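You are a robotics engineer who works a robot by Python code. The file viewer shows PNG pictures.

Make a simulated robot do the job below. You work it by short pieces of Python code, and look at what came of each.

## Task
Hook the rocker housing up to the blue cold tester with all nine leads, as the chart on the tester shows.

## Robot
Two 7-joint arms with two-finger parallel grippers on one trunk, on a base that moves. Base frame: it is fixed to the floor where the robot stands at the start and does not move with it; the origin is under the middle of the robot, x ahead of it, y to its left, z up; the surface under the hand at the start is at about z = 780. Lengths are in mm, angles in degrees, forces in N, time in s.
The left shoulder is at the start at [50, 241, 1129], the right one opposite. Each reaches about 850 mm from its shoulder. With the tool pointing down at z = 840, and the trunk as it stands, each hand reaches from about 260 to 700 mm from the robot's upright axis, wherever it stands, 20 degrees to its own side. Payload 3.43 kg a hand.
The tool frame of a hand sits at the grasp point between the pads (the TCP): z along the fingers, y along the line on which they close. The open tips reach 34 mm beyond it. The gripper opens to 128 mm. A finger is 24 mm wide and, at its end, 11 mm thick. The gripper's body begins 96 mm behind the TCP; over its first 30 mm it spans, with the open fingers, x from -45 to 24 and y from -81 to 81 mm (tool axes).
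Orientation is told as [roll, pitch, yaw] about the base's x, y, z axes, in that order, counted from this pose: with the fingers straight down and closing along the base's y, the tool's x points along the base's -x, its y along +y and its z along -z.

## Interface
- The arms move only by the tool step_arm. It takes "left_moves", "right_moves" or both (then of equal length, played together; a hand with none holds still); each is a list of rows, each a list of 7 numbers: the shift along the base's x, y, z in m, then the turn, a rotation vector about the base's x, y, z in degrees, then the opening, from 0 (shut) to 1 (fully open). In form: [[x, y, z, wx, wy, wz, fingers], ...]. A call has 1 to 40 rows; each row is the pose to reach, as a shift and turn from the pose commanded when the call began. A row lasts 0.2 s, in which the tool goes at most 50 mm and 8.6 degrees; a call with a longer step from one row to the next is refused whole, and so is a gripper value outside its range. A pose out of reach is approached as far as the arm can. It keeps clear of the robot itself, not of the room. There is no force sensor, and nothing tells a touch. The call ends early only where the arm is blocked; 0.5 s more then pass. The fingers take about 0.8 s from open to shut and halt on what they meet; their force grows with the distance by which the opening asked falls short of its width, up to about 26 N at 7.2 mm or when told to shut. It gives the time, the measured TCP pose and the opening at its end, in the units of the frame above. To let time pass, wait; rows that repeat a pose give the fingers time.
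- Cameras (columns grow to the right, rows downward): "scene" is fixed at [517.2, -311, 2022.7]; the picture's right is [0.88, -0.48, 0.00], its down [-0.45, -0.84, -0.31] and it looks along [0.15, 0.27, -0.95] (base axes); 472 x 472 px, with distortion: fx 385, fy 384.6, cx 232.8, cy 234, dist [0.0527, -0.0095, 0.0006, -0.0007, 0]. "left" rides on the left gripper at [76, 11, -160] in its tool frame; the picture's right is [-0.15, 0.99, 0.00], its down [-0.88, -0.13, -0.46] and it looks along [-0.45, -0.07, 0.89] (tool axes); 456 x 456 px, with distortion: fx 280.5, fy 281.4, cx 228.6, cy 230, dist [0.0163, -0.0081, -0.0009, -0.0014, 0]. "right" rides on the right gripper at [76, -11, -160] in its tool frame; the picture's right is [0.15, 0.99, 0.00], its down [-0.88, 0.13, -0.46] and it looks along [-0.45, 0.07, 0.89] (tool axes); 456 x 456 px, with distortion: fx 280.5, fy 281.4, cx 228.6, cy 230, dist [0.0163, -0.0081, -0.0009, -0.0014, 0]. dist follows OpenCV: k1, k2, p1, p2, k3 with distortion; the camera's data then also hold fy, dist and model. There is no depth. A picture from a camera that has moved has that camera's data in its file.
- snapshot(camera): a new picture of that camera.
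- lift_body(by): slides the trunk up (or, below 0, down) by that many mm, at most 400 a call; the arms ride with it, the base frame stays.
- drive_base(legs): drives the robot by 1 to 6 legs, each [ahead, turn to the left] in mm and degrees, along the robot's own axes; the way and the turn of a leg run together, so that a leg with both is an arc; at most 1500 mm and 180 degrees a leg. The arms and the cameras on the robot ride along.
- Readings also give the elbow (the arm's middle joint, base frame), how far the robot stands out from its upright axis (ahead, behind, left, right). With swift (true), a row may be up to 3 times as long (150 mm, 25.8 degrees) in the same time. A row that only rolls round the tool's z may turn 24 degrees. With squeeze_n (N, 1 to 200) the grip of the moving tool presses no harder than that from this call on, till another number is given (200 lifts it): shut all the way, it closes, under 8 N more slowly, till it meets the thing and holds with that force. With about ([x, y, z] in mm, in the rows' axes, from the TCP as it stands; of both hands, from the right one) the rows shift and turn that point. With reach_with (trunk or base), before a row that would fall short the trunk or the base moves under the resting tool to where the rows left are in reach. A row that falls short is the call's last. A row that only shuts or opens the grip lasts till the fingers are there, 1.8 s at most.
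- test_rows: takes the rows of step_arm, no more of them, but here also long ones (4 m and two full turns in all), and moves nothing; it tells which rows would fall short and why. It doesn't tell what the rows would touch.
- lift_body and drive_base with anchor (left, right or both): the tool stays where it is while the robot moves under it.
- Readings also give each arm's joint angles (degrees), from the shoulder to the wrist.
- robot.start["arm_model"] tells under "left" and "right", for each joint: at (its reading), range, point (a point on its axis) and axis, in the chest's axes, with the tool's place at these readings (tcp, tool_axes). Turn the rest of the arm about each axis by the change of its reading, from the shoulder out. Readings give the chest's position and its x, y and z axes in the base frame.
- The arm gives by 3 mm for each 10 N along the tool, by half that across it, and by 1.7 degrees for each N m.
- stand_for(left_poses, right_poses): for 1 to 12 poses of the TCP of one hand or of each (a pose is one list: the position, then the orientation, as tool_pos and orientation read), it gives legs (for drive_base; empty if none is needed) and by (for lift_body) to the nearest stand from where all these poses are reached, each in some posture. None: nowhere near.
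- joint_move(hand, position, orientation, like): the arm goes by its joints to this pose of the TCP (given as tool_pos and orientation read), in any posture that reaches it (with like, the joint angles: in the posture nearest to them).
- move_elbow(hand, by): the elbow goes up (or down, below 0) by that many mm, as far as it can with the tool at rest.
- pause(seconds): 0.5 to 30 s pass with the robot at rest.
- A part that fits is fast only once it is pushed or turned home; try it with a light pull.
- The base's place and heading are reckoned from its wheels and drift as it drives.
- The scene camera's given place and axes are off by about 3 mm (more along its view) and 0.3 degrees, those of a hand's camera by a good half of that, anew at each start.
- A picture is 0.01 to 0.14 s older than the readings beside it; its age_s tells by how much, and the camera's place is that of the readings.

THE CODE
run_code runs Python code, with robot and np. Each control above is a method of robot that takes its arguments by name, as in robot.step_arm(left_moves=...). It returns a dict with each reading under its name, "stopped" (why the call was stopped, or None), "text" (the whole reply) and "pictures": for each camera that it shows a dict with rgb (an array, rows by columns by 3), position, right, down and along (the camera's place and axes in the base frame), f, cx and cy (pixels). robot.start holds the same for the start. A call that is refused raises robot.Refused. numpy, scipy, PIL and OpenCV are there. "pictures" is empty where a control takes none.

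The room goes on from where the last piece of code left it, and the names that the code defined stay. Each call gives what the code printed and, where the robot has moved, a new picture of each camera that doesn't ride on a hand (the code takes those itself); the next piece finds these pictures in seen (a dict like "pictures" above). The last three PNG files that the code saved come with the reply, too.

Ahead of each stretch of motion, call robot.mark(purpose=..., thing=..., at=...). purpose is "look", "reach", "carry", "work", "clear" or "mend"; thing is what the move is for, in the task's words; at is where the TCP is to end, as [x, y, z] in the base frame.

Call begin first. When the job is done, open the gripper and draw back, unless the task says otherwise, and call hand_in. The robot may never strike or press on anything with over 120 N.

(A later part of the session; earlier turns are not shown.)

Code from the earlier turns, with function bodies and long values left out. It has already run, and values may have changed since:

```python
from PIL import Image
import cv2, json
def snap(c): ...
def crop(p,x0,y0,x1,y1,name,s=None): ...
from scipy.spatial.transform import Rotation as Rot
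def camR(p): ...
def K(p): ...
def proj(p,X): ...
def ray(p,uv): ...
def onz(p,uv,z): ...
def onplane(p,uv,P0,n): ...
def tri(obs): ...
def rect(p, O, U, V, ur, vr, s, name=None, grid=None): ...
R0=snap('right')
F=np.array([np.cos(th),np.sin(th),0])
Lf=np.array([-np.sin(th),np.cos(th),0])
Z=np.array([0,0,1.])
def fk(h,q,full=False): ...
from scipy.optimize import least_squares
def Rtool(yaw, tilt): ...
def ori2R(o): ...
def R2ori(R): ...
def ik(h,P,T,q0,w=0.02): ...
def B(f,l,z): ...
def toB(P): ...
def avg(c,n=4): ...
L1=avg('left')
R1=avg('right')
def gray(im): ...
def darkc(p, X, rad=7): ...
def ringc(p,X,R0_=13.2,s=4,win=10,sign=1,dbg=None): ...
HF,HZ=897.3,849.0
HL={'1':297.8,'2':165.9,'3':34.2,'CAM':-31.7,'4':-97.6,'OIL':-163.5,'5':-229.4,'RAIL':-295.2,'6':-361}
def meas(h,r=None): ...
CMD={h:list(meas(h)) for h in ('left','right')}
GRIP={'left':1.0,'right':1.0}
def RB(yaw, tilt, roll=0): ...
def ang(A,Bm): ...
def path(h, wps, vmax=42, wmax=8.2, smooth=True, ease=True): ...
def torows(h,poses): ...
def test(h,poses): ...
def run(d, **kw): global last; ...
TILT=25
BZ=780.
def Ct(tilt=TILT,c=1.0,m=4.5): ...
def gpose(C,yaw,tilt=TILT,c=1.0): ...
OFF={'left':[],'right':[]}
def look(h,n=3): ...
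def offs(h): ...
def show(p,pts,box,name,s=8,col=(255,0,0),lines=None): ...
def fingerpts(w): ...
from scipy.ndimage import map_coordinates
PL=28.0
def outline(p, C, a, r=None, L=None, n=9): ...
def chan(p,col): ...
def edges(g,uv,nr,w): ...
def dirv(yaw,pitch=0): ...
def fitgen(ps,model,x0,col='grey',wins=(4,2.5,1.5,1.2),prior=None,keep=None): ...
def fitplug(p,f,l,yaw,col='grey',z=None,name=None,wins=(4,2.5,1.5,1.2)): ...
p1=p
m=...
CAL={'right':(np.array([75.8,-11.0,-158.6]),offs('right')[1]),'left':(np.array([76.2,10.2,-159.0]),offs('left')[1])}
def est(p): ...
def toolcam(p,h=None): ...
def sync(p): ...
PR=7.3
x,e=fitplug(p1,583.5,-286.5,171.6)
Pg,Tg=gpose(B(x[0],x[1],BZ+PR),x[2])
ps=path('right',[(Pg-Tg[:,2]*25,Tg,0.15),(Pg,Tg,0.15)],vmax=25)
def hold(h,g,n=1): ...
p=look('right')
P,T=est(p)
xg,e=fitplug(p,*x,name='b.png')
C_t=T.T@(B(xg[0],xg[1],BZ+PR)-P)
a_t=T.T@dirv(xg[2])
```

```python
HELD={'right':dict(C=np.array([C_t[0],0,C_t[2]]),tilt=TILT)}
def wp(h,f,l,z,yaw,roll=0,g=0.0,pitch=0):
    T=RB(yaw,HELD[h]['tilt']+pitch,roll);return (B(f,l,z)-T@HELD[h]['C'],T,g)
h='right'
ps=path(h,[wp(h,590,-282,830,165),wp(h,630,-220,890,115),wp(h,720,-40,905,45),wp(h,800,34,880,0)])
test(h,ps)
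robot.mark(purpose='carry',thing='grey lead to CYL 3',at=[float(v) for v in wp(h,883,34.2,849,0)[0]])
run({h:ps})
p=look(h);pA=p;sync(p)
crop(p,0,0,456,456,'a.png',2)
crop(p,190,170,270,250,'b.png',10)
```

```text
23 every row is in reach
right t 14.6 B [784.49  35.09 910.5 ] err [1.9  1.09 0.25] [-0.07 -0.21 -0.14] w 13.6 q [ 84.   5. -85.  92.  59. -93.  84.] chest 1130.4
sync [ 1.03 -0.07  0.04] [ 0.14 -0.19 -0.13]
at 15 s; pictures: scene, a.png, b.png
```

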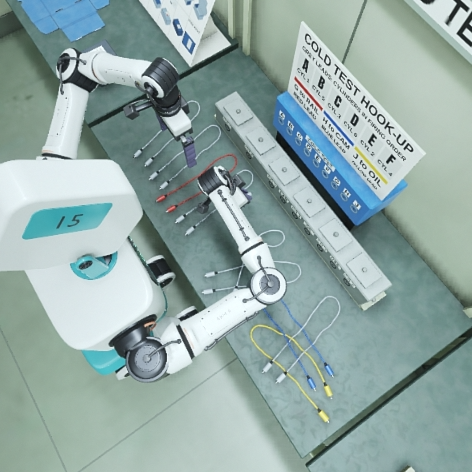

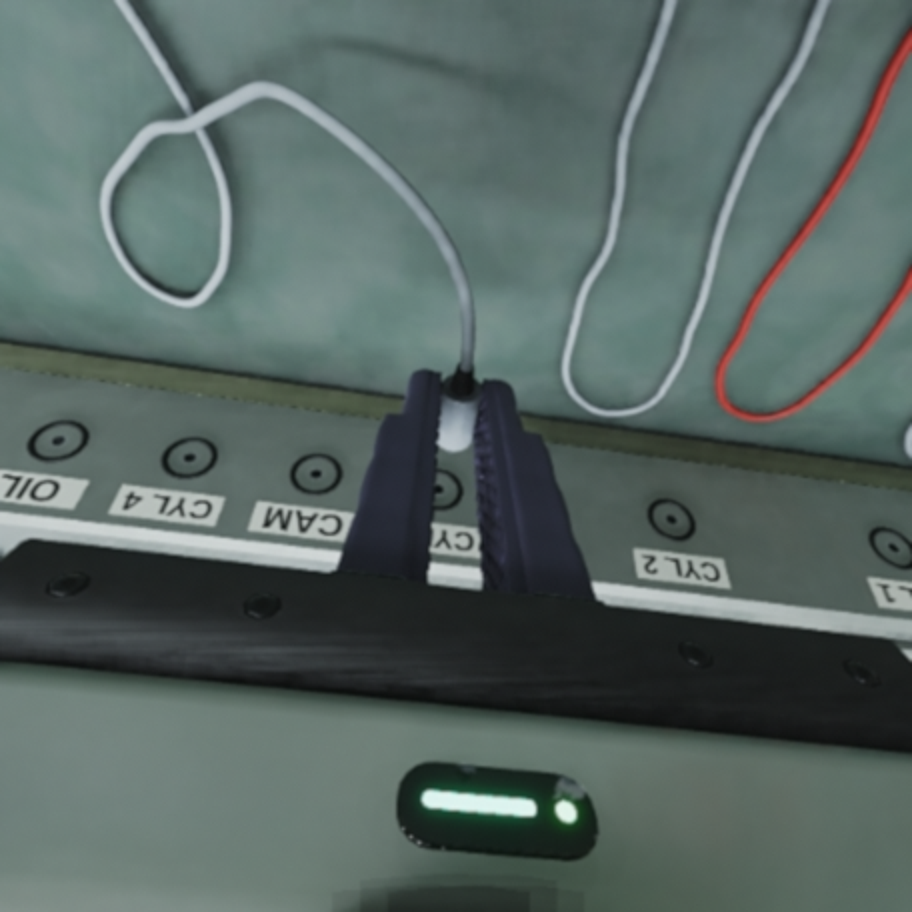

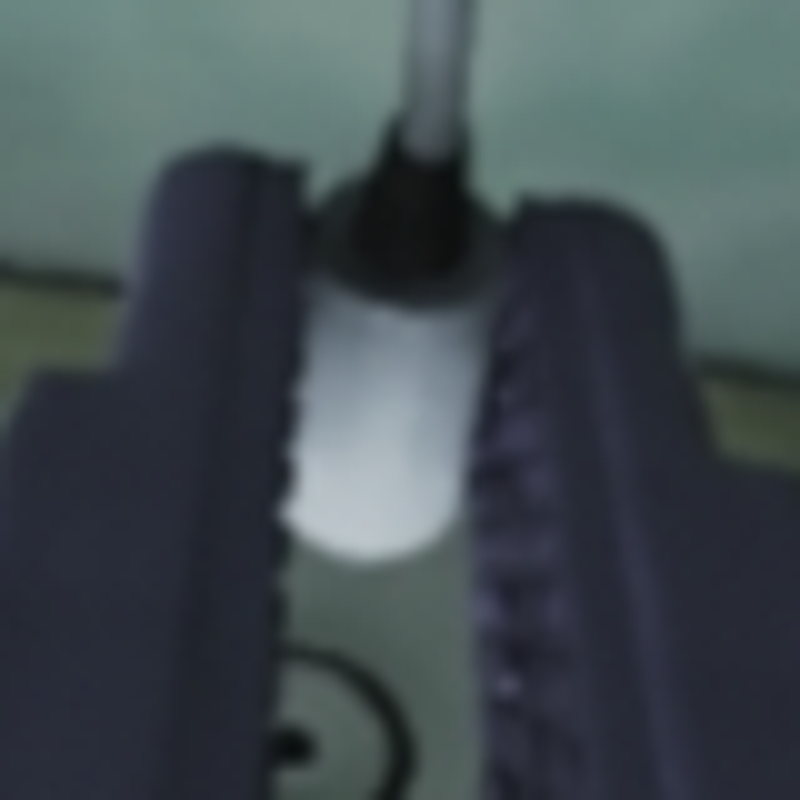

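```python
def fmask(p):
    # pixels covered by fingers / body / held plug
    q=toolcam(p);m=np.zeros(p['rgb'].shape[:2],np.uint8);w=p['w']/2
    for sg in(-1,1):
        pts=[[x,sg*y,z] for x in(-12.5,12.5) for y,z in[(w-.7,34.5),(w+12,34.5),(w+20,8),(w+32,-60),(w-.7,-60)]]
        cv2.fillConvexPoly(m,cv2.convexHull(proj(q,pts).round().astype(np.int32)),1)
    cv2.fillConvexPoly(m,cv2.convexHull(proj(q,[[24,-60,-95],[24,60,-95],[0,60,-96],[0,-60,-96],[-20,0,-96]]).round().astype(np.int32)),1)
    if p.get('held') is not None:
        C,a=p['held'];u=np.cross(a,[0,1,0]);ph=np.linspace(0,2*np.pi,16)
        pts=[C+a*s+8*(np.cos(t)*u+np.sin(t)*np.array([0,1,0])) for s in(-22,15) for t in ph]+[C+a*24]
        cv2.fillConvexPoly(m,cv2.convexHull(proj(q,pts).round().astype(np.int32)),1)
    return m
def ringpts(p,X,R=13.2,win=3.0,sign=1,m=None):
    g=gray(p['rgb'])*sign
    ph=np.radians(np.arange(0,360,7.5));rs=np.arange(R-win-2,R+win+2.01,0.1)
    D=np.cos(ph)[:,None]*(-Lf)+np.sin(ph)[:,None]*Z
    uv=proj(p,X+rs[None,:,None]*D[:,None,:])
    v=map_coordinates(g,[uv[...,1],uv[...,0]],order=3,mode='nearest')
    d=np.minimum(v[:,:-40],v[:,40:])-v[:,20:-20];d2=(v[:,:-40]+v[:,40:])/2-v[:,20:-20]
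    i=(d2+d).argmax(1);k=np.arange(len(i));st=d[k,i];e=uv[k,i+20]
    ok=(st>max(3,0.35*np.percentile(st,85)))&(i>0)&(i<d.shape[1]-1)&(e.min(1)>3)&(e.max(1)<452)
    if m is not None:
        for j in(0,20,40):
            ee=np.clip(uv[k,i+j].round().astype(int),0,455);ok&=m[ee[:,1],ee[:,0]]==0
    return e[ok]
def raysN(p,uv):
    n=cv2.undistortPoints(np.array(uv,float)[:,None,:],K(p),np.array(p['dist'],float))[:,0]
    return np.c_[n,np.ones(len(n))]@camR(p)
def ringfit(p,X,R=13.2,sign=1,freeR=False):
    m=fmask(p) if 'hand' in p else None;X=np.array(X,float)
    for win in(4.0,1.5):
        e=ringpts(p,X,R,win,sign,m)
        if len(e)<10:return None
        d=raysN(p,e);Q=p['position']+d*(((X-p['position'])@F)/(d@F))[:,None]-X
        u=np.c_[Q@Lf,Q[:,2]]
        s=least_squares(lambda x:np.r_[np.hypot(*(u-x[:2]).T)-x[2],(x[2]-R)*(0.01 if freeR else 10)],[0,0,R],loss='cauchy',f_scale=0.3)
        X=X+Lf*s.x[0]+Z*s.x[1]
    return X,s.x[2],int((np.abs(s.fun[:-1])<0.5).sum())
for q,hh,w in((R1,'right',128.2),(L1,'left',127.7)): q['hand']=hh;q['w']=w
for n,q,dz in(('pA',pA,0),('R1',R1,-1.5),('L1',L1,2.5)):
    for k,l in HL.items():
        o=ringfit(q,B(HF,l,HZ+dz),freeR=True)
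        if o:print(n,k,toB(o[0]),round(o[1],2),o[2])
rect(pA,F*HF,-Lf,Z,(-320,200),(790,910),2.6,'a.png',20)
```

```text
pA 1 [897.3  295.9  848.58] 12.13 32
pA 2 [897.3  165.16 848.18] 12.02 48
pA 3 [897.3   34.05 847.81] 12.3 23
pA 4 [897.3  -96.58 847.56] 12.06 48
pA OIL [ 897.3  -162.17  847.43] 12.11 48
R1 CAM [897.3 -31.8 846.9] 12.02 29
R1 4 [897.3  -97.7  847.15] 12.05 33
R1 OIL [ 897.3  -163.69  847.22] 11.99 36
R1 5 [ 897.3  -229.65  847.33] 12.09 26
L1 1 [897.3  297.96 850.91] 12.09 48
L1 2 [897.3  166.04 851.09] 12.04 46
L1 3 [897.3   34.47 851.33] 11.96 37
L1 CAM [897.3  -31.38 851.62] 12.03 30
at 15 s; pictures: a.png
```

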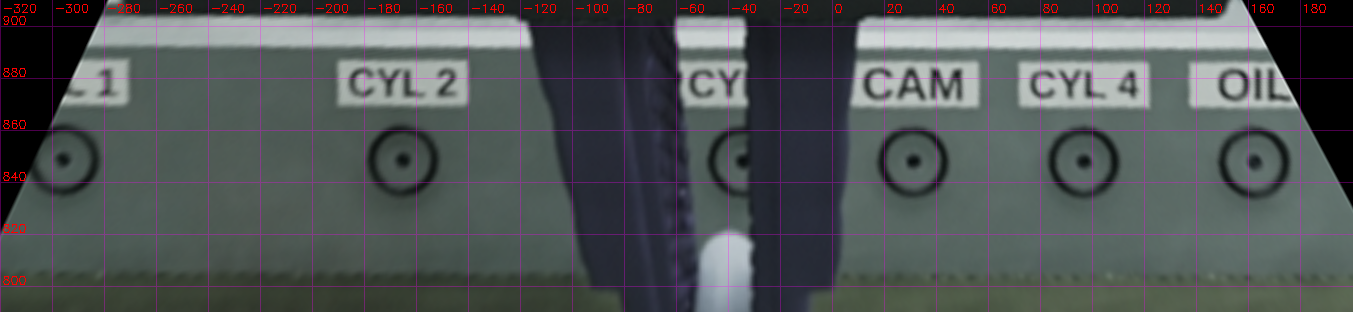

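```python
RR=12.05
def rowfit(p,row,f0,z0,pitch_scale=1.0,R=RR,sign=1,verbose=True):
    # row: dict name->l. Fit f, l shift, z, slopes so that ring centres match; returns function name->3D
    obs={}
    for k,l in row.items():
        X=B(f0,l,z0);uv=proj(p,X)
        if not(0<uv[0]<456 and 0<uv[1]<456):continue
        o=ringfit(p,X,R,sign)
        if o and o[2]>=14:obs[k]=(proj(p,o[0]),o[2])
    lc=toB(p['position'])[1]
    def X(x,k):
        l=row[k];return B(f0+x[0]+np.radians(x[3])*(l-lc),l+x[1],z0+x[2]+np.radians(x[4])*(l-lc))
    def f(x):
        o=[(proj(p,X(x,k))-uv)/(0.15*np.sqrt(48/n)*(48/n)**.5) for k,(uv,n) in obs.items()]
        return np.r_[np.concatenate(o),x[0]/1.5,x[1]/3,x[2]/1.0,x[3]/0.3,x[4]/0.3]
    s=least_squares(f,np.zeros(5),loss='soft_l1',f_scale=2)
    if verbose:print('rowfit',s.x,{k:(np.round(proj(p,X(s.x,k))-uv,2).tolist(),n) for k,(uv,n) in obs.items()})
    p['obs']=p.get('obs',{});p['obs'].update(obs)
    return lambda k:X(s.x,k)
HF,HZ=897.8,847.3
HL={k:34.2+65.9*i for k,i in zip(['1','2','3','CAM','4','OIL','5','RAIL','6'],[4,2,0,-1,-2,-3,-4,-5,-6])}
for q in (R1,L1,pA):
    g=rowfit(q,HL,HF,HZ+(2.5 if q is L1 else 0));print(toB(g('3')))
ps=path(h,[wp(h,845,34.2,851,0),wp(h,867,34.2,847.3,0)],vmax=25)
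run({h:ps})
p=look(h);pB=p;sync(p)
a_t=np.array([-np.cos(np.radians(TILT)),0,np.sin(np.radians(TILT))])
p['held']=(HELD[h]['C'],a_t)
g=rowfit(p,HL,HF,HZ);S=g('3');P,T=est(p);print('socket',toB(S),'plug',toB(P+T@HELD[h]['C']),toB(T@a_t))
crop(p,0,0,456,456,'a.png',2)
uv,_,_=outline(toolcam(p),HELD[h]['C'],a_t)
show(p,np.r_[uv,[proj(p,S)],[proj(toolcam(p),HELD[h]['C']+a_t*s) for s in (24,31)]],(190,170,270,260),'b.png',10)
```

```text
rowfit [-0.56 -0.17 -0.   -0.03 -0.03] {'CAM': ([-0.0, 0.04], 30), '4': ([-0.02, -0.03], 33), 'OIL': ([-0.0, 0.01], 35), '5': ([0.04, 0.01], 26)}
[897.14  34.03 847.21]
rowfit [-0.23  0.09  0.86 -0.01 -0.09] {'1': ([-0.08, 0.0], 47), '2': ([0.05, 0.0], 47), '3': ([0.0, -0.0], 40), 'CAM': ([0.06, -0.03], 32)}
[897.62  34.29 850.92]
rowfit [ 1.2   0.25 -0.61  0.07  0.08] {'1': ([-0.01, -0.03], 33), '2': ([0.04, 0.01], 48), '3': ([0.0, 0.05], 23), '4': ([-0.05, 0.02], 48), 'OIL': ([0.02, -0.02], 48)}
[899.01  34.45 846.71]
right t 15.9 B [847.91  35.53 876.2 ] err [-1.69  1.33 -1.35] [-0.08 -0.11  0.06] w 13.6 q [ 82.   2. -87.  76.  57. -84.  74.] chest 1130.6
sync [-1.8   0.8  -0.44] [ 0.01 -0.09 -0.06]
rowfit [ 1.2   1.2  -0.12  0.03  0.09] {'2': ([0.01, -0.01], 45), 'CAM': ([0.0, 0.04], 38), '4': ([-0.01, -0.02], 48)}
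socket [899.01  35.4  847.2 ] plug [865.24  34.99 846.89] [ 1. -0.  0.]
at 16 s; pictures: scene, a.png, b.png
```

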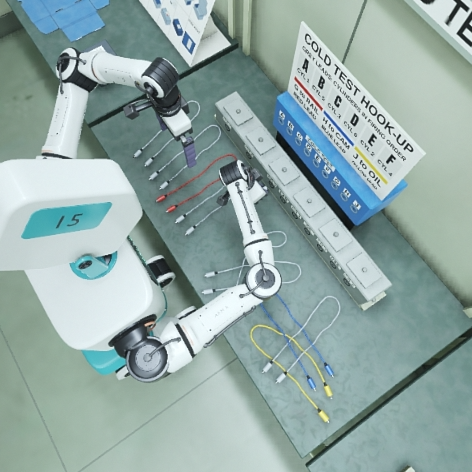

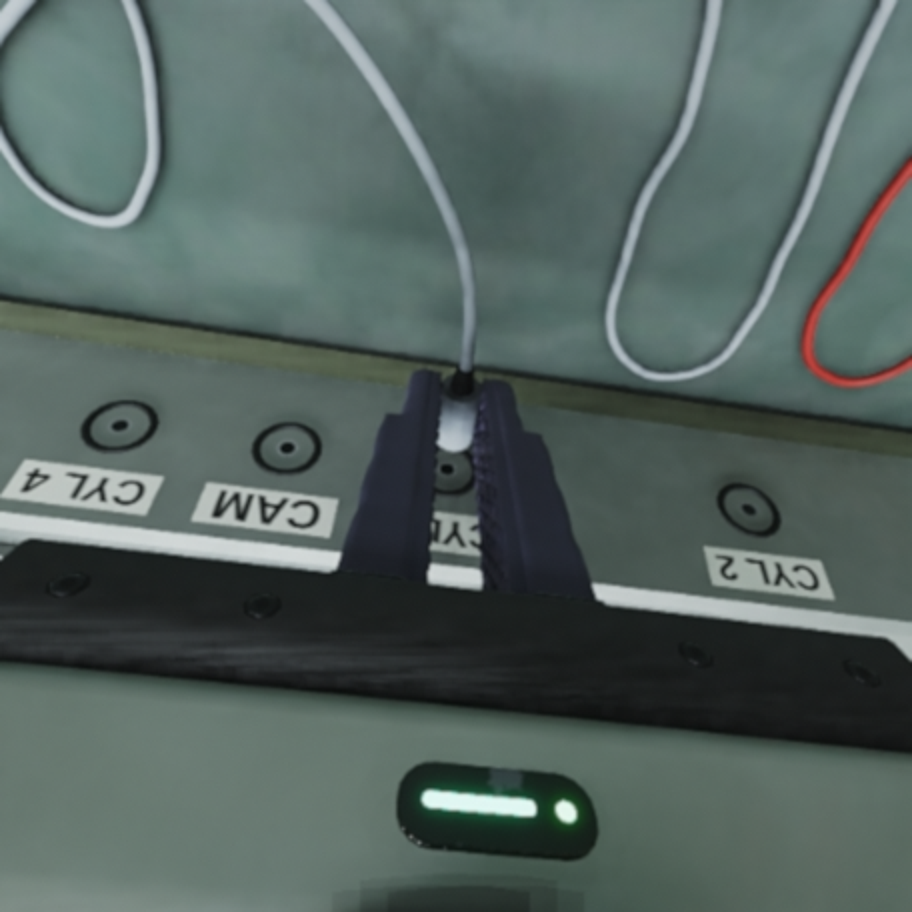

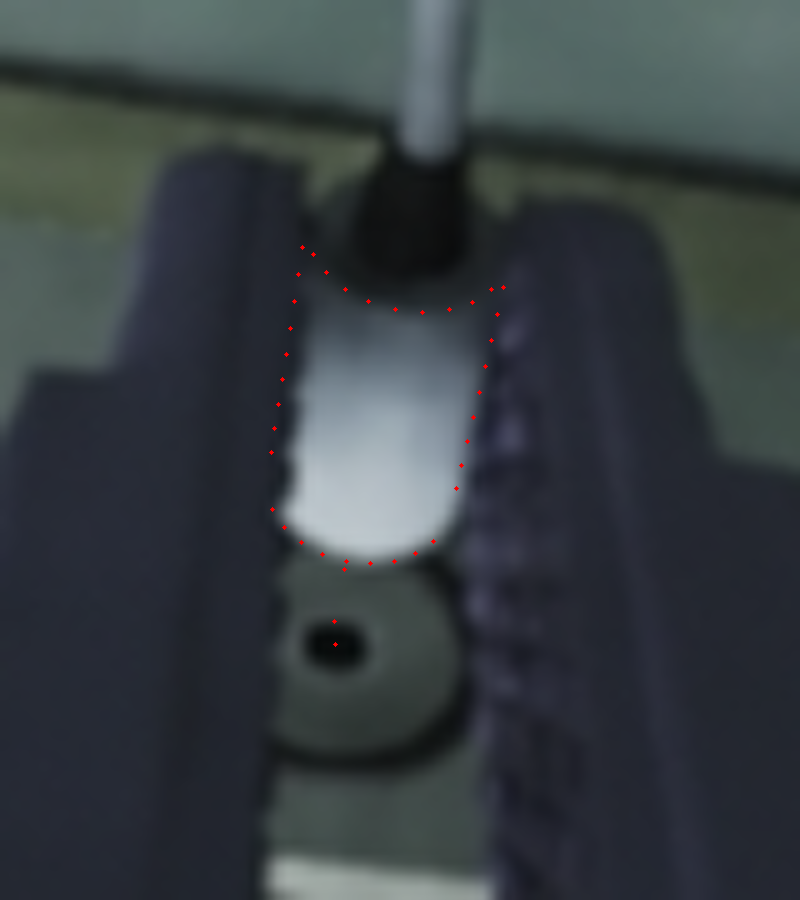

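```python
def plugpose(h,Cw,T=None,g=0.0):
    T=CMD[h][1] if T is None else T
    return (Cw-T@HELD[h]['C'],T,g)
robot.mark(purpose='work',thing='grey lead into CYL 3',at=[float(v) for v in plugpose(h,S-F*14)[0]])
T0=RB(0,TILT)
run({h:[plugpose(h,S-F*d,T0) for d in (28,23,19,15.5,13)]})
def status(h,row,f0,z0,key,name='b.png',**kw):
    p=look(h);t=np.radians(HELD[h]['tilt']);a=np.array([-np.cos(t),0,np.sin(t)]);p['held']=(HELD[h]['C'],a)
    g=rowfit(p,row,f0,z0,**kw);S=g(key);P,T=est(p)
    print('socket',toB(S),'plug-socket',toB(P+T@HELD[h]['C']-S),'est-cmd',toB(P-CMD[h][0]),np.degrees(Rot.from_matrix(T@CMD[h][1].T).as_rotvec()))
    uv,_,_=outline(toolcam(p),HELD[h]['C'],a)
    show(p,np.r_[uv,[proj(p,S)]],(190,170,270,260),name,10)
    return p,S
p,S2=status(h,HL,HF,HZ,'3')
l=avg('left');uv=proj(l,S).astype(int);crop(l,uv[0]-40,uv[1]-50,uv[0]+40,uv[1]+30,'a.png',10)
```

```text
right t 17.1 B [863.85  34.15 878.2 ] err [-4.75 -1.25  0.75] [-0.5   0.46 -0.21] w 13.6 q [ 82.   0. -86.  70.  58. -83.  70.] chest 1132.1
rowfit [ 1.18  0.29  0.19  0.02 -0.1 ] {'2': ([0.01, -0.01], 47), 'CAM': ([-0.02, 0.02], 48), '4': ([0.01, -0.03], 44)}
socket [898.98  34.49 847.47] plug-socket [-18.33  -0.14   1.09] est-cmd [-5.05 -0.8   1.54] [-0.44  0.53 -0.17]
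at 17 s; pictures: scene, b.png, a.png
```

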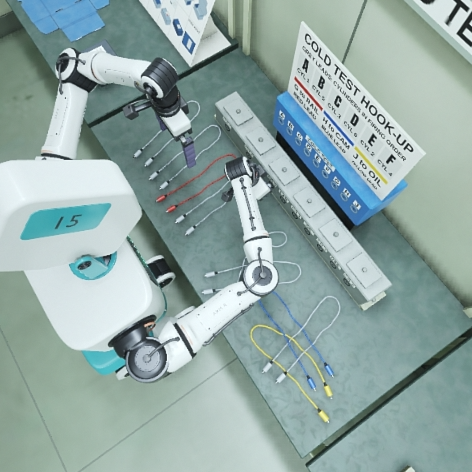

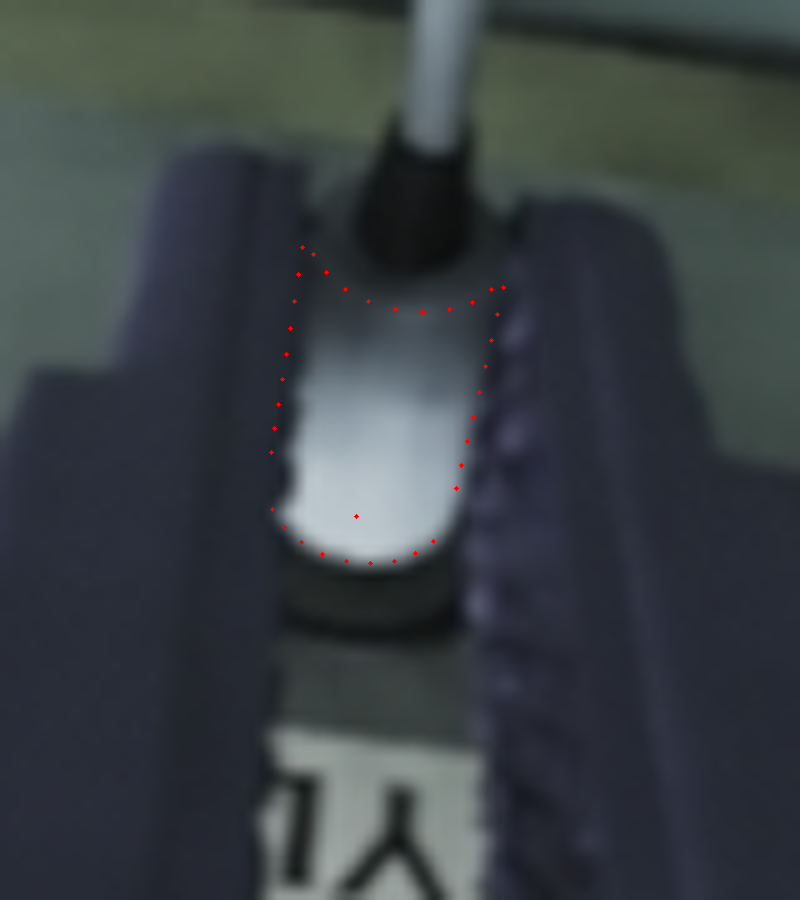

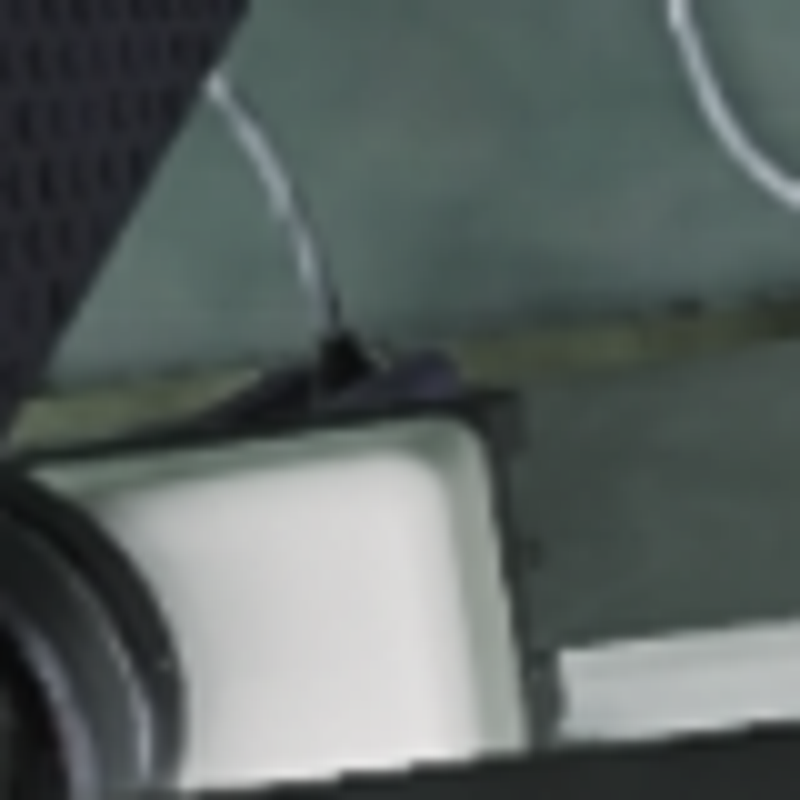

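```python
run({h:[plugpose(h,S-F*d+Z*dz,T0) for d,dz in ((11.5,-1.0),(10,-1.6),(9,-2))]})
p,S2=status(h,HL,HF,HZ,'3')
```

```text
right t 18.0 B [867.85  35.09 877.  ] err [-4.75 -0.32  1.55] [-0.24  0.58  0.22] w 13.6 q [ 82.   0. -86.  68.  58. -82.  69.] chest 1132.0
rowfit [1.74 1.16 0.79 0.04 0.01] {'2': ([0.0, -0.01], 45), 'CAM': ([-0.01, 0.01], 48), '4': ([0.0, -0.01], 48)}
socket [899.55  35.36 848.09] plug-socket [-13.82  -0.16   0.95] est-cmd [-3.92 -0.16  4.05] [-0.19  0.65  0.1 ]
at 18 s; pictures: scene, b.png
```

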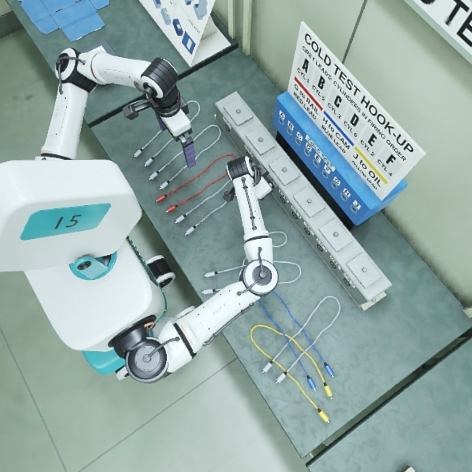

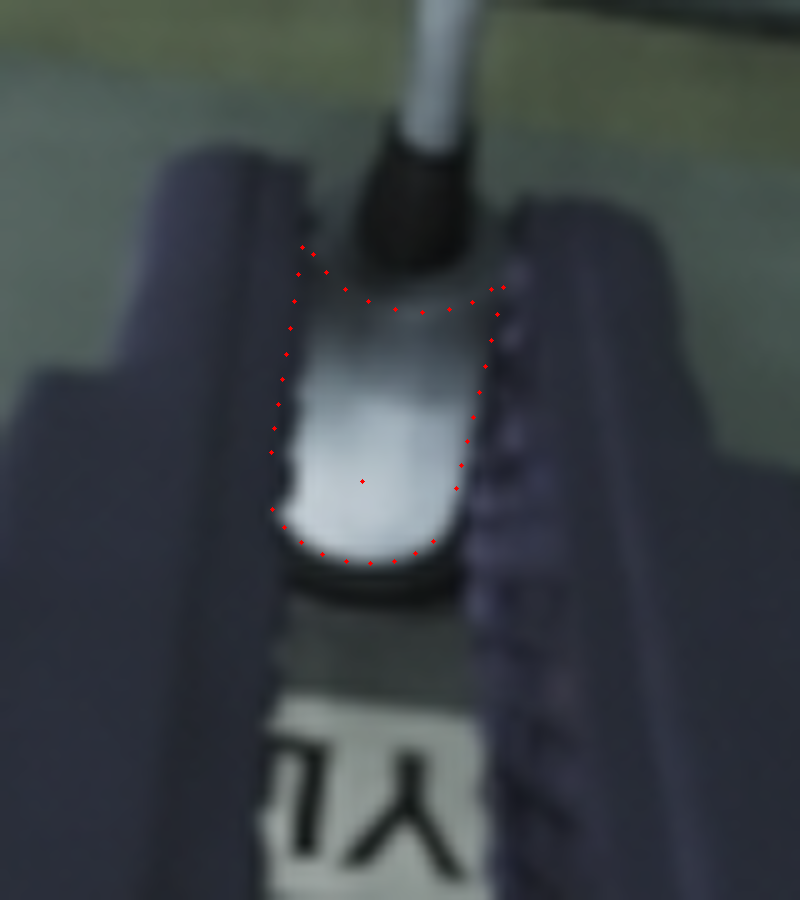

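```python
run({h:[plugpose(h,S-F*d+Z*dz,T0) for d,dz in ((8,-1.0),(7,-0.7))]})
p,S2=status(h,HL,HF,HZ,'3')
```

```text
right t 18.6 B [868.06  35.17 877.1 ] err [-6.54 -0.24  0.35] [-0.38  1.07  0.18] w 13.6 q [ 82.  -0. -86.  68.  59. -82.  68.] chest 1132.0
rowfit [0.82 2.37 0.4  0.04 0.  ] {'2': ([0.0, -0.01], 45), 'CAM': ([-0.01, 0.01], 48), '4': ([0.01, -0.01], 47)}
socket [898.63  36.57 847.7 ] plug-socket [-13.77  -0.12   0.99] est-cmd [-6.56  1.1   2.53] [-0.29  1.08  0.14]
at 19 s; pictures: scene, b.png
```

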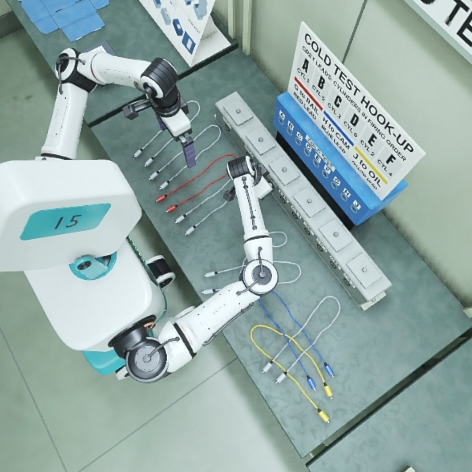

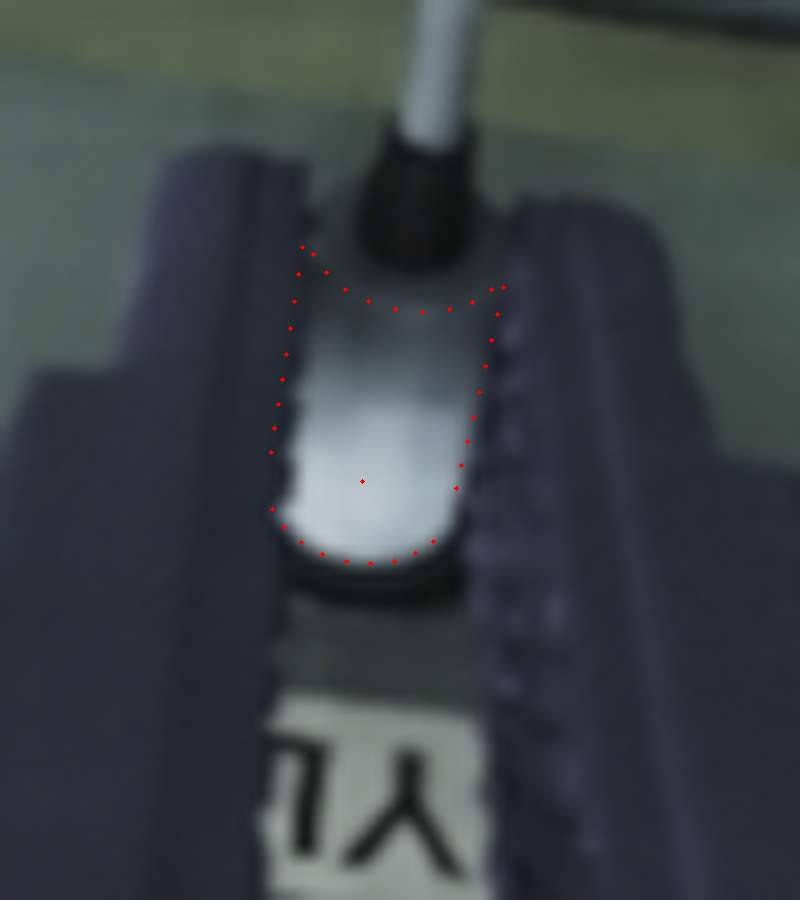

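```python
run({h:[plugpose(h,S-F*d+Z*dz,T0) for d,dz in ((12,0.5),(15.8,1.0))]})
p,S2=status(h,HL,HF,HZ,'3')
```

```text
right t 19.3 B [867.75  35.1  876.8 ] err [ 1.95 -0.31 -1.65] [-0.22  0.38  0.22] w 13.6 q [ 82.   1. -86.  70.  58. -82.  70.] chest 1131.2
rowfit [ 1.75  1.42  0.93  0.13 -0.02] {'2': ([0.01, -0.01], 48), 'CAM': ([-0.02, -0.02], 48), '4': ([0.02, 0.01], 47)}
socket [899.57  35.62 848.22] plug-socket [-13.77  -0.14   0.8 ] est-cmd [2.83 0.1  0.97] [-0.14  0.44  0.08]
at 19 s; pictures: scene, b.png
```

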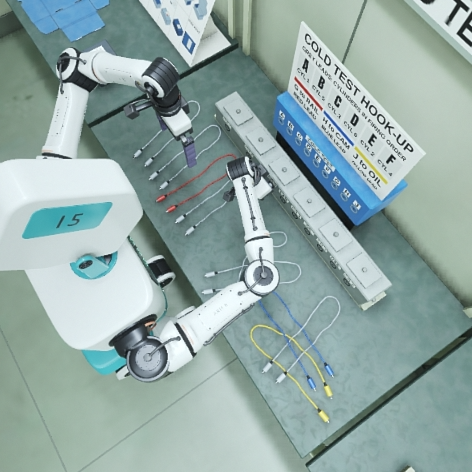

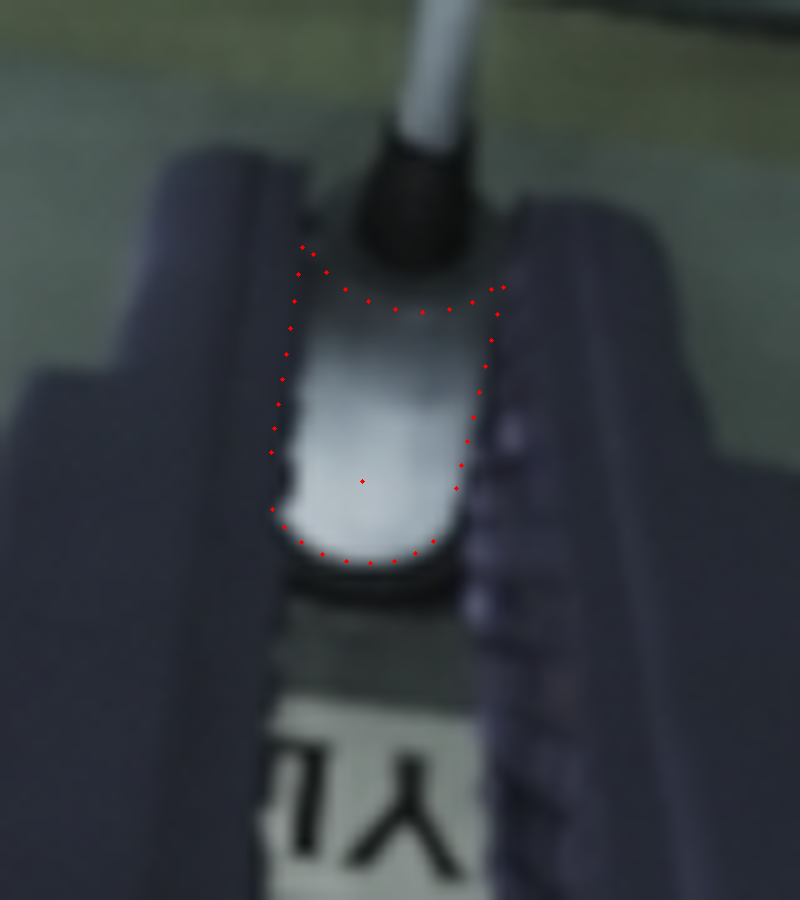

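```python
def sceneview(name='a.png',ur=(-480,680),vr=(490,1080),s=1.15):
    q=avg('scene',3);q['position']=q['position']+B(-2.5,1,0)
    rect(q,[0,0,787],-Lf,F,ur,vr,s,name,50);return q
Sq=sceneview()
rect(Sq,[0,0,787],-Lf,F,(40,300),(500,760),4,'b.png',20)
l=avg('left');rect(l,[0,0,787],-Lf,F,(0,260),(500,900),2.5,'c.png',20)
```

```text
at 19 s; pictures: a.png, b.png, c.png
```

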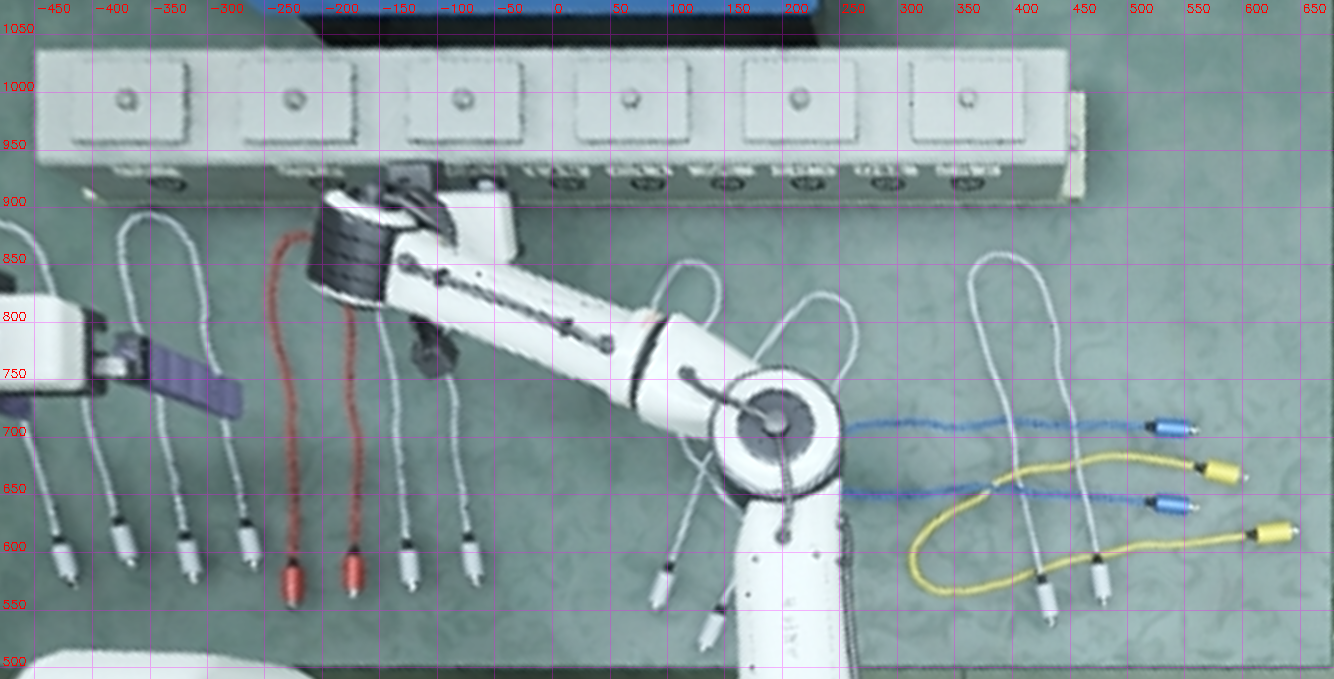

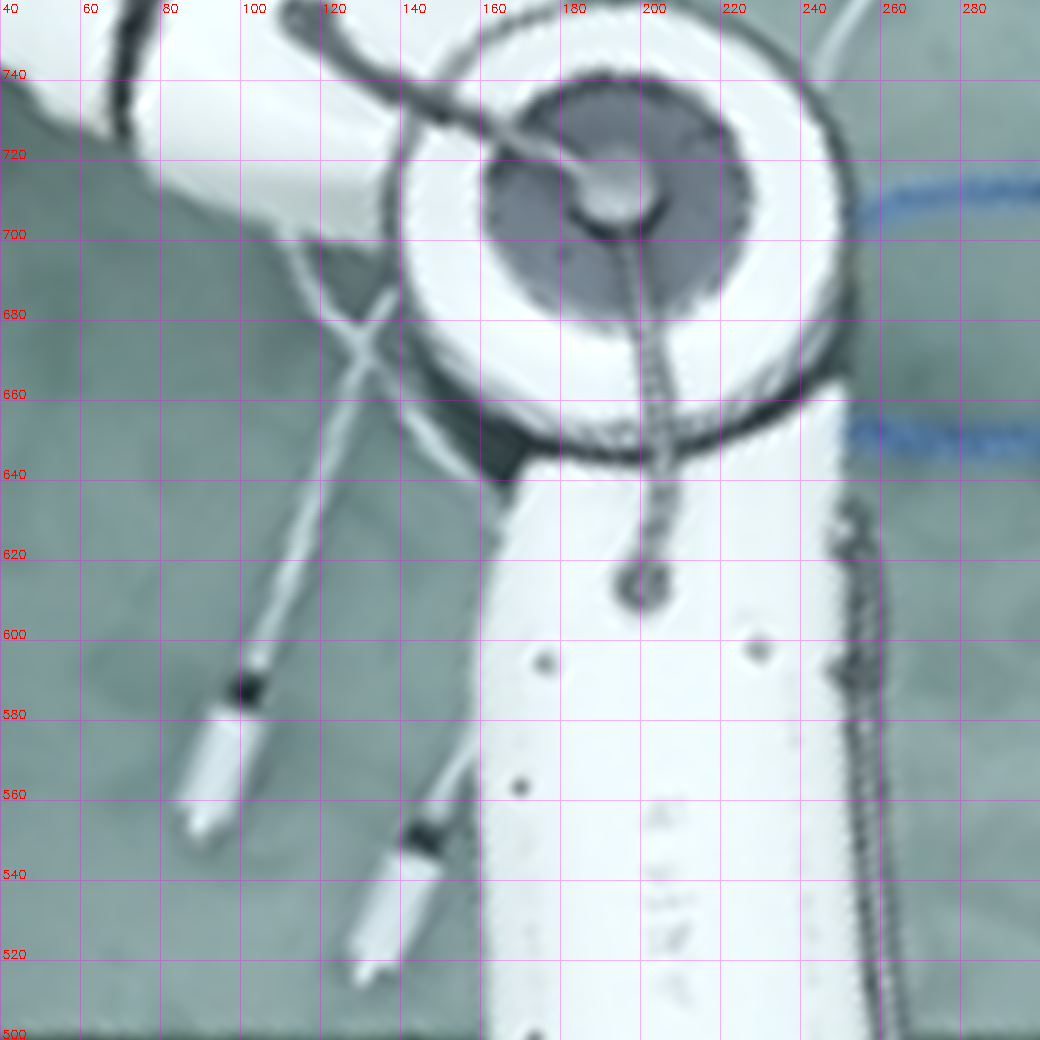

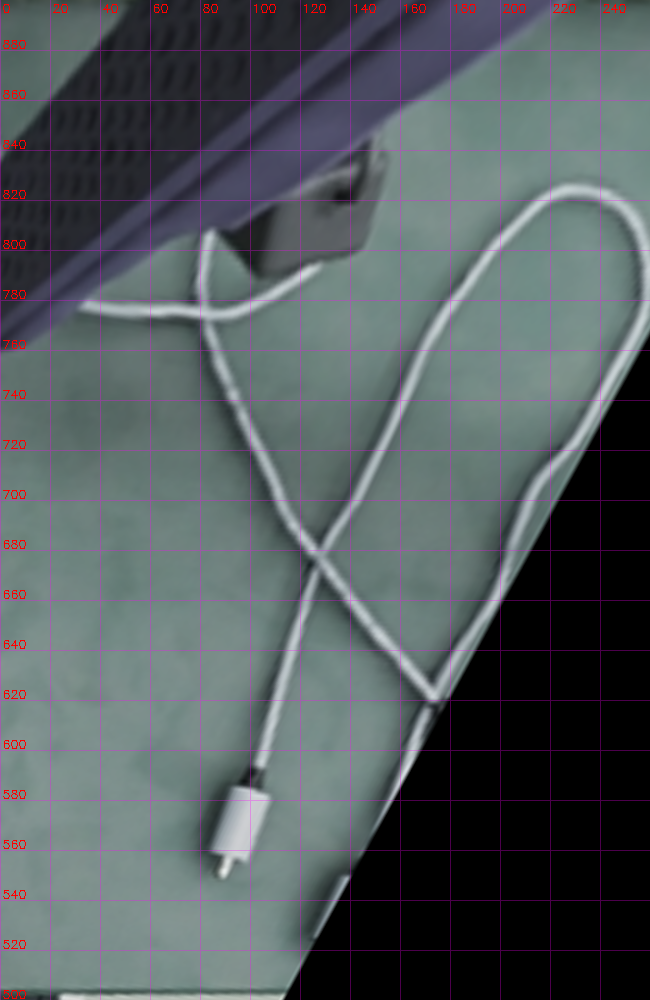

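```python
xs,e=fitplug(Sq,574,-476,186,wins=(1.5,1,1));print(xs,e)
def hover(f,l,yaw,d=70,g=0.25,tilt=None):
    Pg,Tg=gpose(B(f,l,BZ+PR),yaw,tilt or TILT);return (Pg-Tg[:,2]*d,Tg,g)
hv=hover(*xs)
P,T=CMD[h]
save=(list(CMD[h]),GRIP[h]);GRIP[h]=0.22
ps=path(h,[(P-T[:,2]*60,T,0.22),(B(760,-120,965),RB(55,20),0.22),(B(660,-380,940),RB(135,20),0.22),hv])
test(h,ps);GRIP[h]=save[1]
```

```text
[ 574.91 -477.35  187.48] 0.18650281891187404
26 every row is in reach
at 19 s; pictures: scene
```

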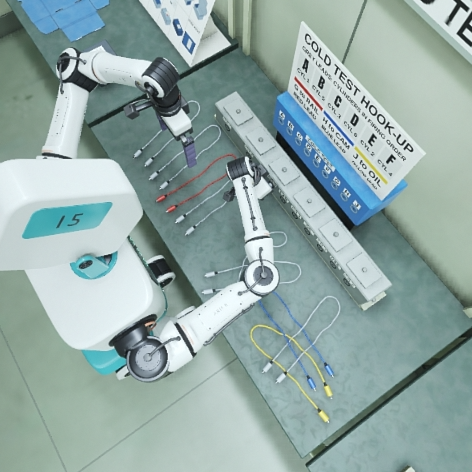

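```python
robot.mark(purpose='clear',thing='grey lead in CYL 3',at=[float(v) for v in P-T[:,2]*60])
run({h:hold(h,0.22)})
p=look(h);crop(p,170,150,290,270,'c.png',7)
robot.mark(purpose='reach',thing='next grey lead',at=[float(v) for v in hv[0]])
run({h:ps})
pR=look(h);sync(pR)
crop(pR,0,0,456,456,'a.png',2)
Sq=sceneview('b.png')
```

```text
right t 20.2 B [867.83  33.78 879.7 ] err [ 2.03 -1.62  1.25] [-0.22  0.38  0.22] w 28.7 q [ 82.   0. -86.  70.  58. -82.  70.] chest 1131.6
right t 25.9 B [ 624.06 -469.95  879.8 ] err [ 4.21  1.49 -0.53] [ 0.29 -0.04  0.19] w 31.5 q [  72.   74.  -74.   96.   91. -113. -166.] chest 1127.7
sync [ 2.86  1.15 -0.01] [ 0.25 -0.27 -0.  ]
at 26 s; pictures: scene, c.png, a.png, b.png
```

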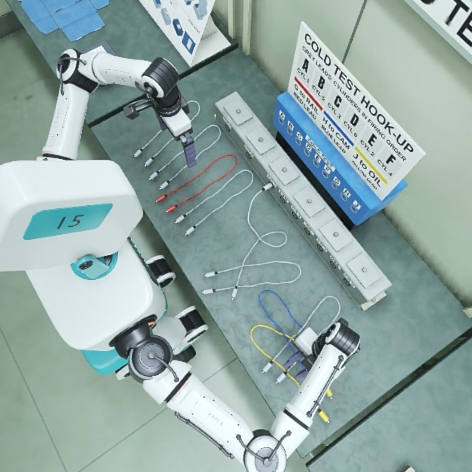

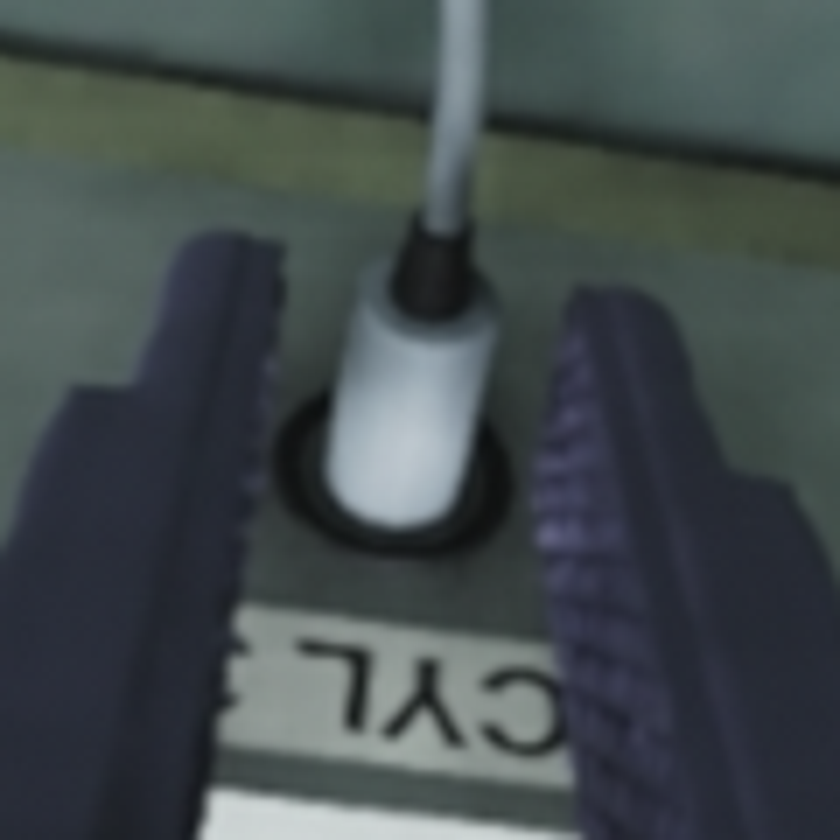

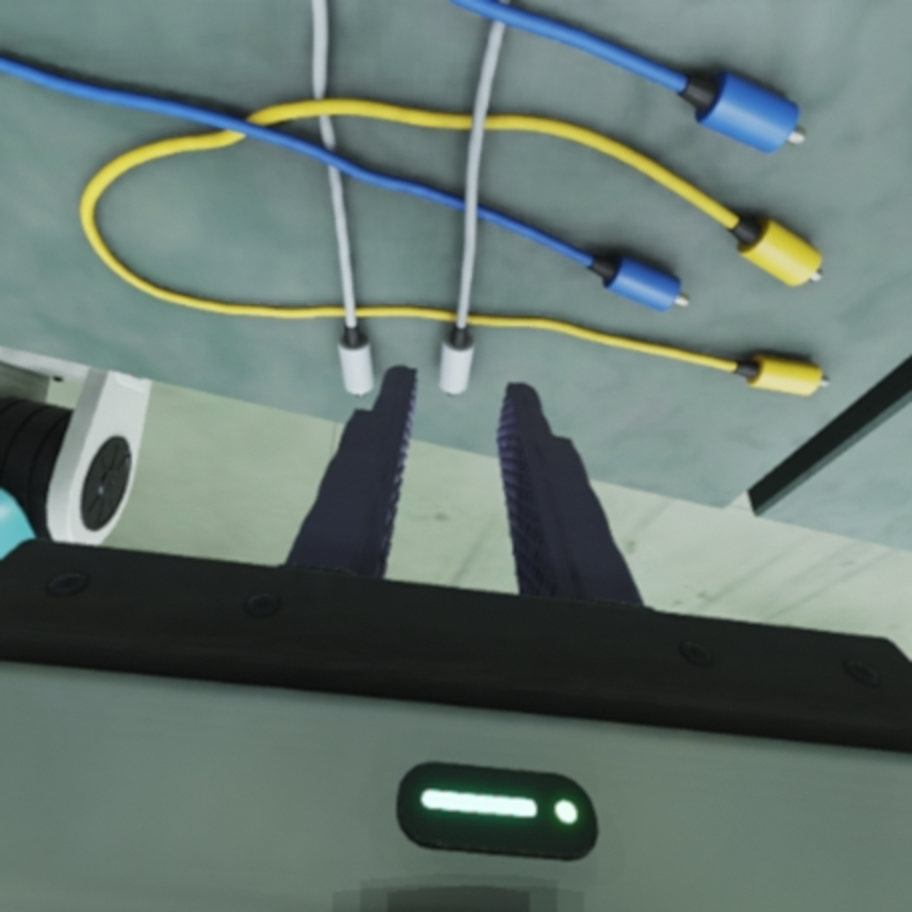

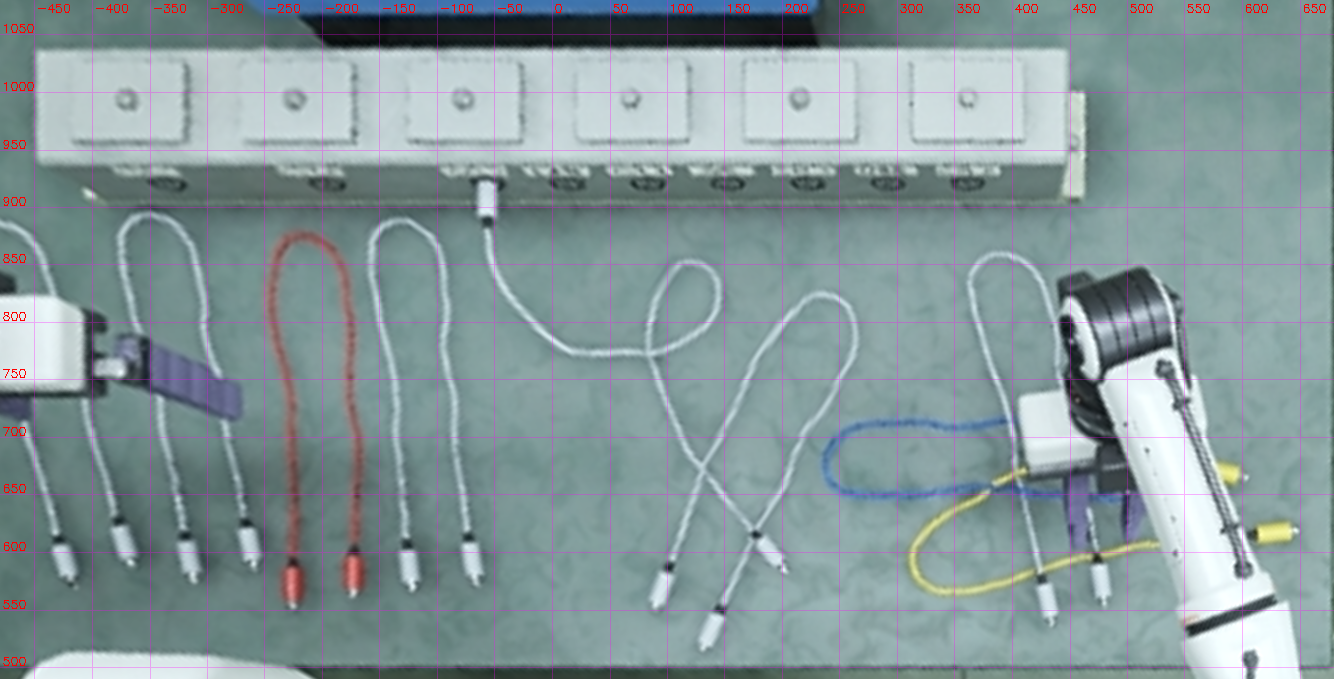

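```python
CMD['right'][0]=CMD['right'][0]-B(1.1,1.5,-0.4);CMD['right'][1]=Rot.from_rotvec(np.radians([-0.25,0.3,0.09])).as_matrix()@CMD['right'][1]
h='left'
pl=look(h)
pb=dict(pl);pb['rgb']=np.clip((pl['rgb']/255.)**0.6*255,0,255).astype(np.uint8)
uv=proj(toolcam(pl),fingerpts(127.7))
a=show(pb,uv,(100,160,170,270),None);b=show(pb,uv,(290,160,360,270),None)
Image.fromarray(np.hstack([a,b])).save('b.png')
print(OFF['left'][-1][0],toB(est(pl)[0]-CMD[h][0]))
xs,e=fitplug(Sq,600,-189,220,wins=(1.5,1,1));print(xs,e)
hv=hover(*xs)
ps=path(h,[(B(680,10,1010),RB(-70,14),0.6),hv])
test(h,ps)
robot.mark(purpose='reach',thing='grey lead, second plug',at=[float(v) for v in hv[0]])
run({h:ps})
p=look(h);print(toB(est(p)[0]-CMD[h][0]))
crop(p,0,0,456,456,'a.png',2)
x,e=fitplug(p,*xs,name='c.png');print(x,e)
```

```text
[  76.14    8.59 -157.75] [-0.58  0.7  -1.53]
[ 600.23 -189.87  223.37] 0.3070997900953107
18 left hand would fall short: row 11, 12, 13, 14, 15, 16, 17, 18 (row 11: joint 7 at its end (1 is at the shoulder); short by 20.0 mm and 6.0 degrees; another posture of the arm reaches the last pose; with reach_with the robot looks for a place from which the rows are in reach)
left t 28.9 B [674.72 -11.57 992.3 ] err [ 41.53 147.17 111.97] [10.01 -1.1  57.31] w 67.1 q [  86.   23.  -69.  109.  -88.   94. -173.] chest 1127.6
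[ 42.41 146.02 112.54]
[ 600.6  -187.24  235.47] 0.8819022708696869
at 29 s; pictures: scene, b.png, a.png, c.png
```

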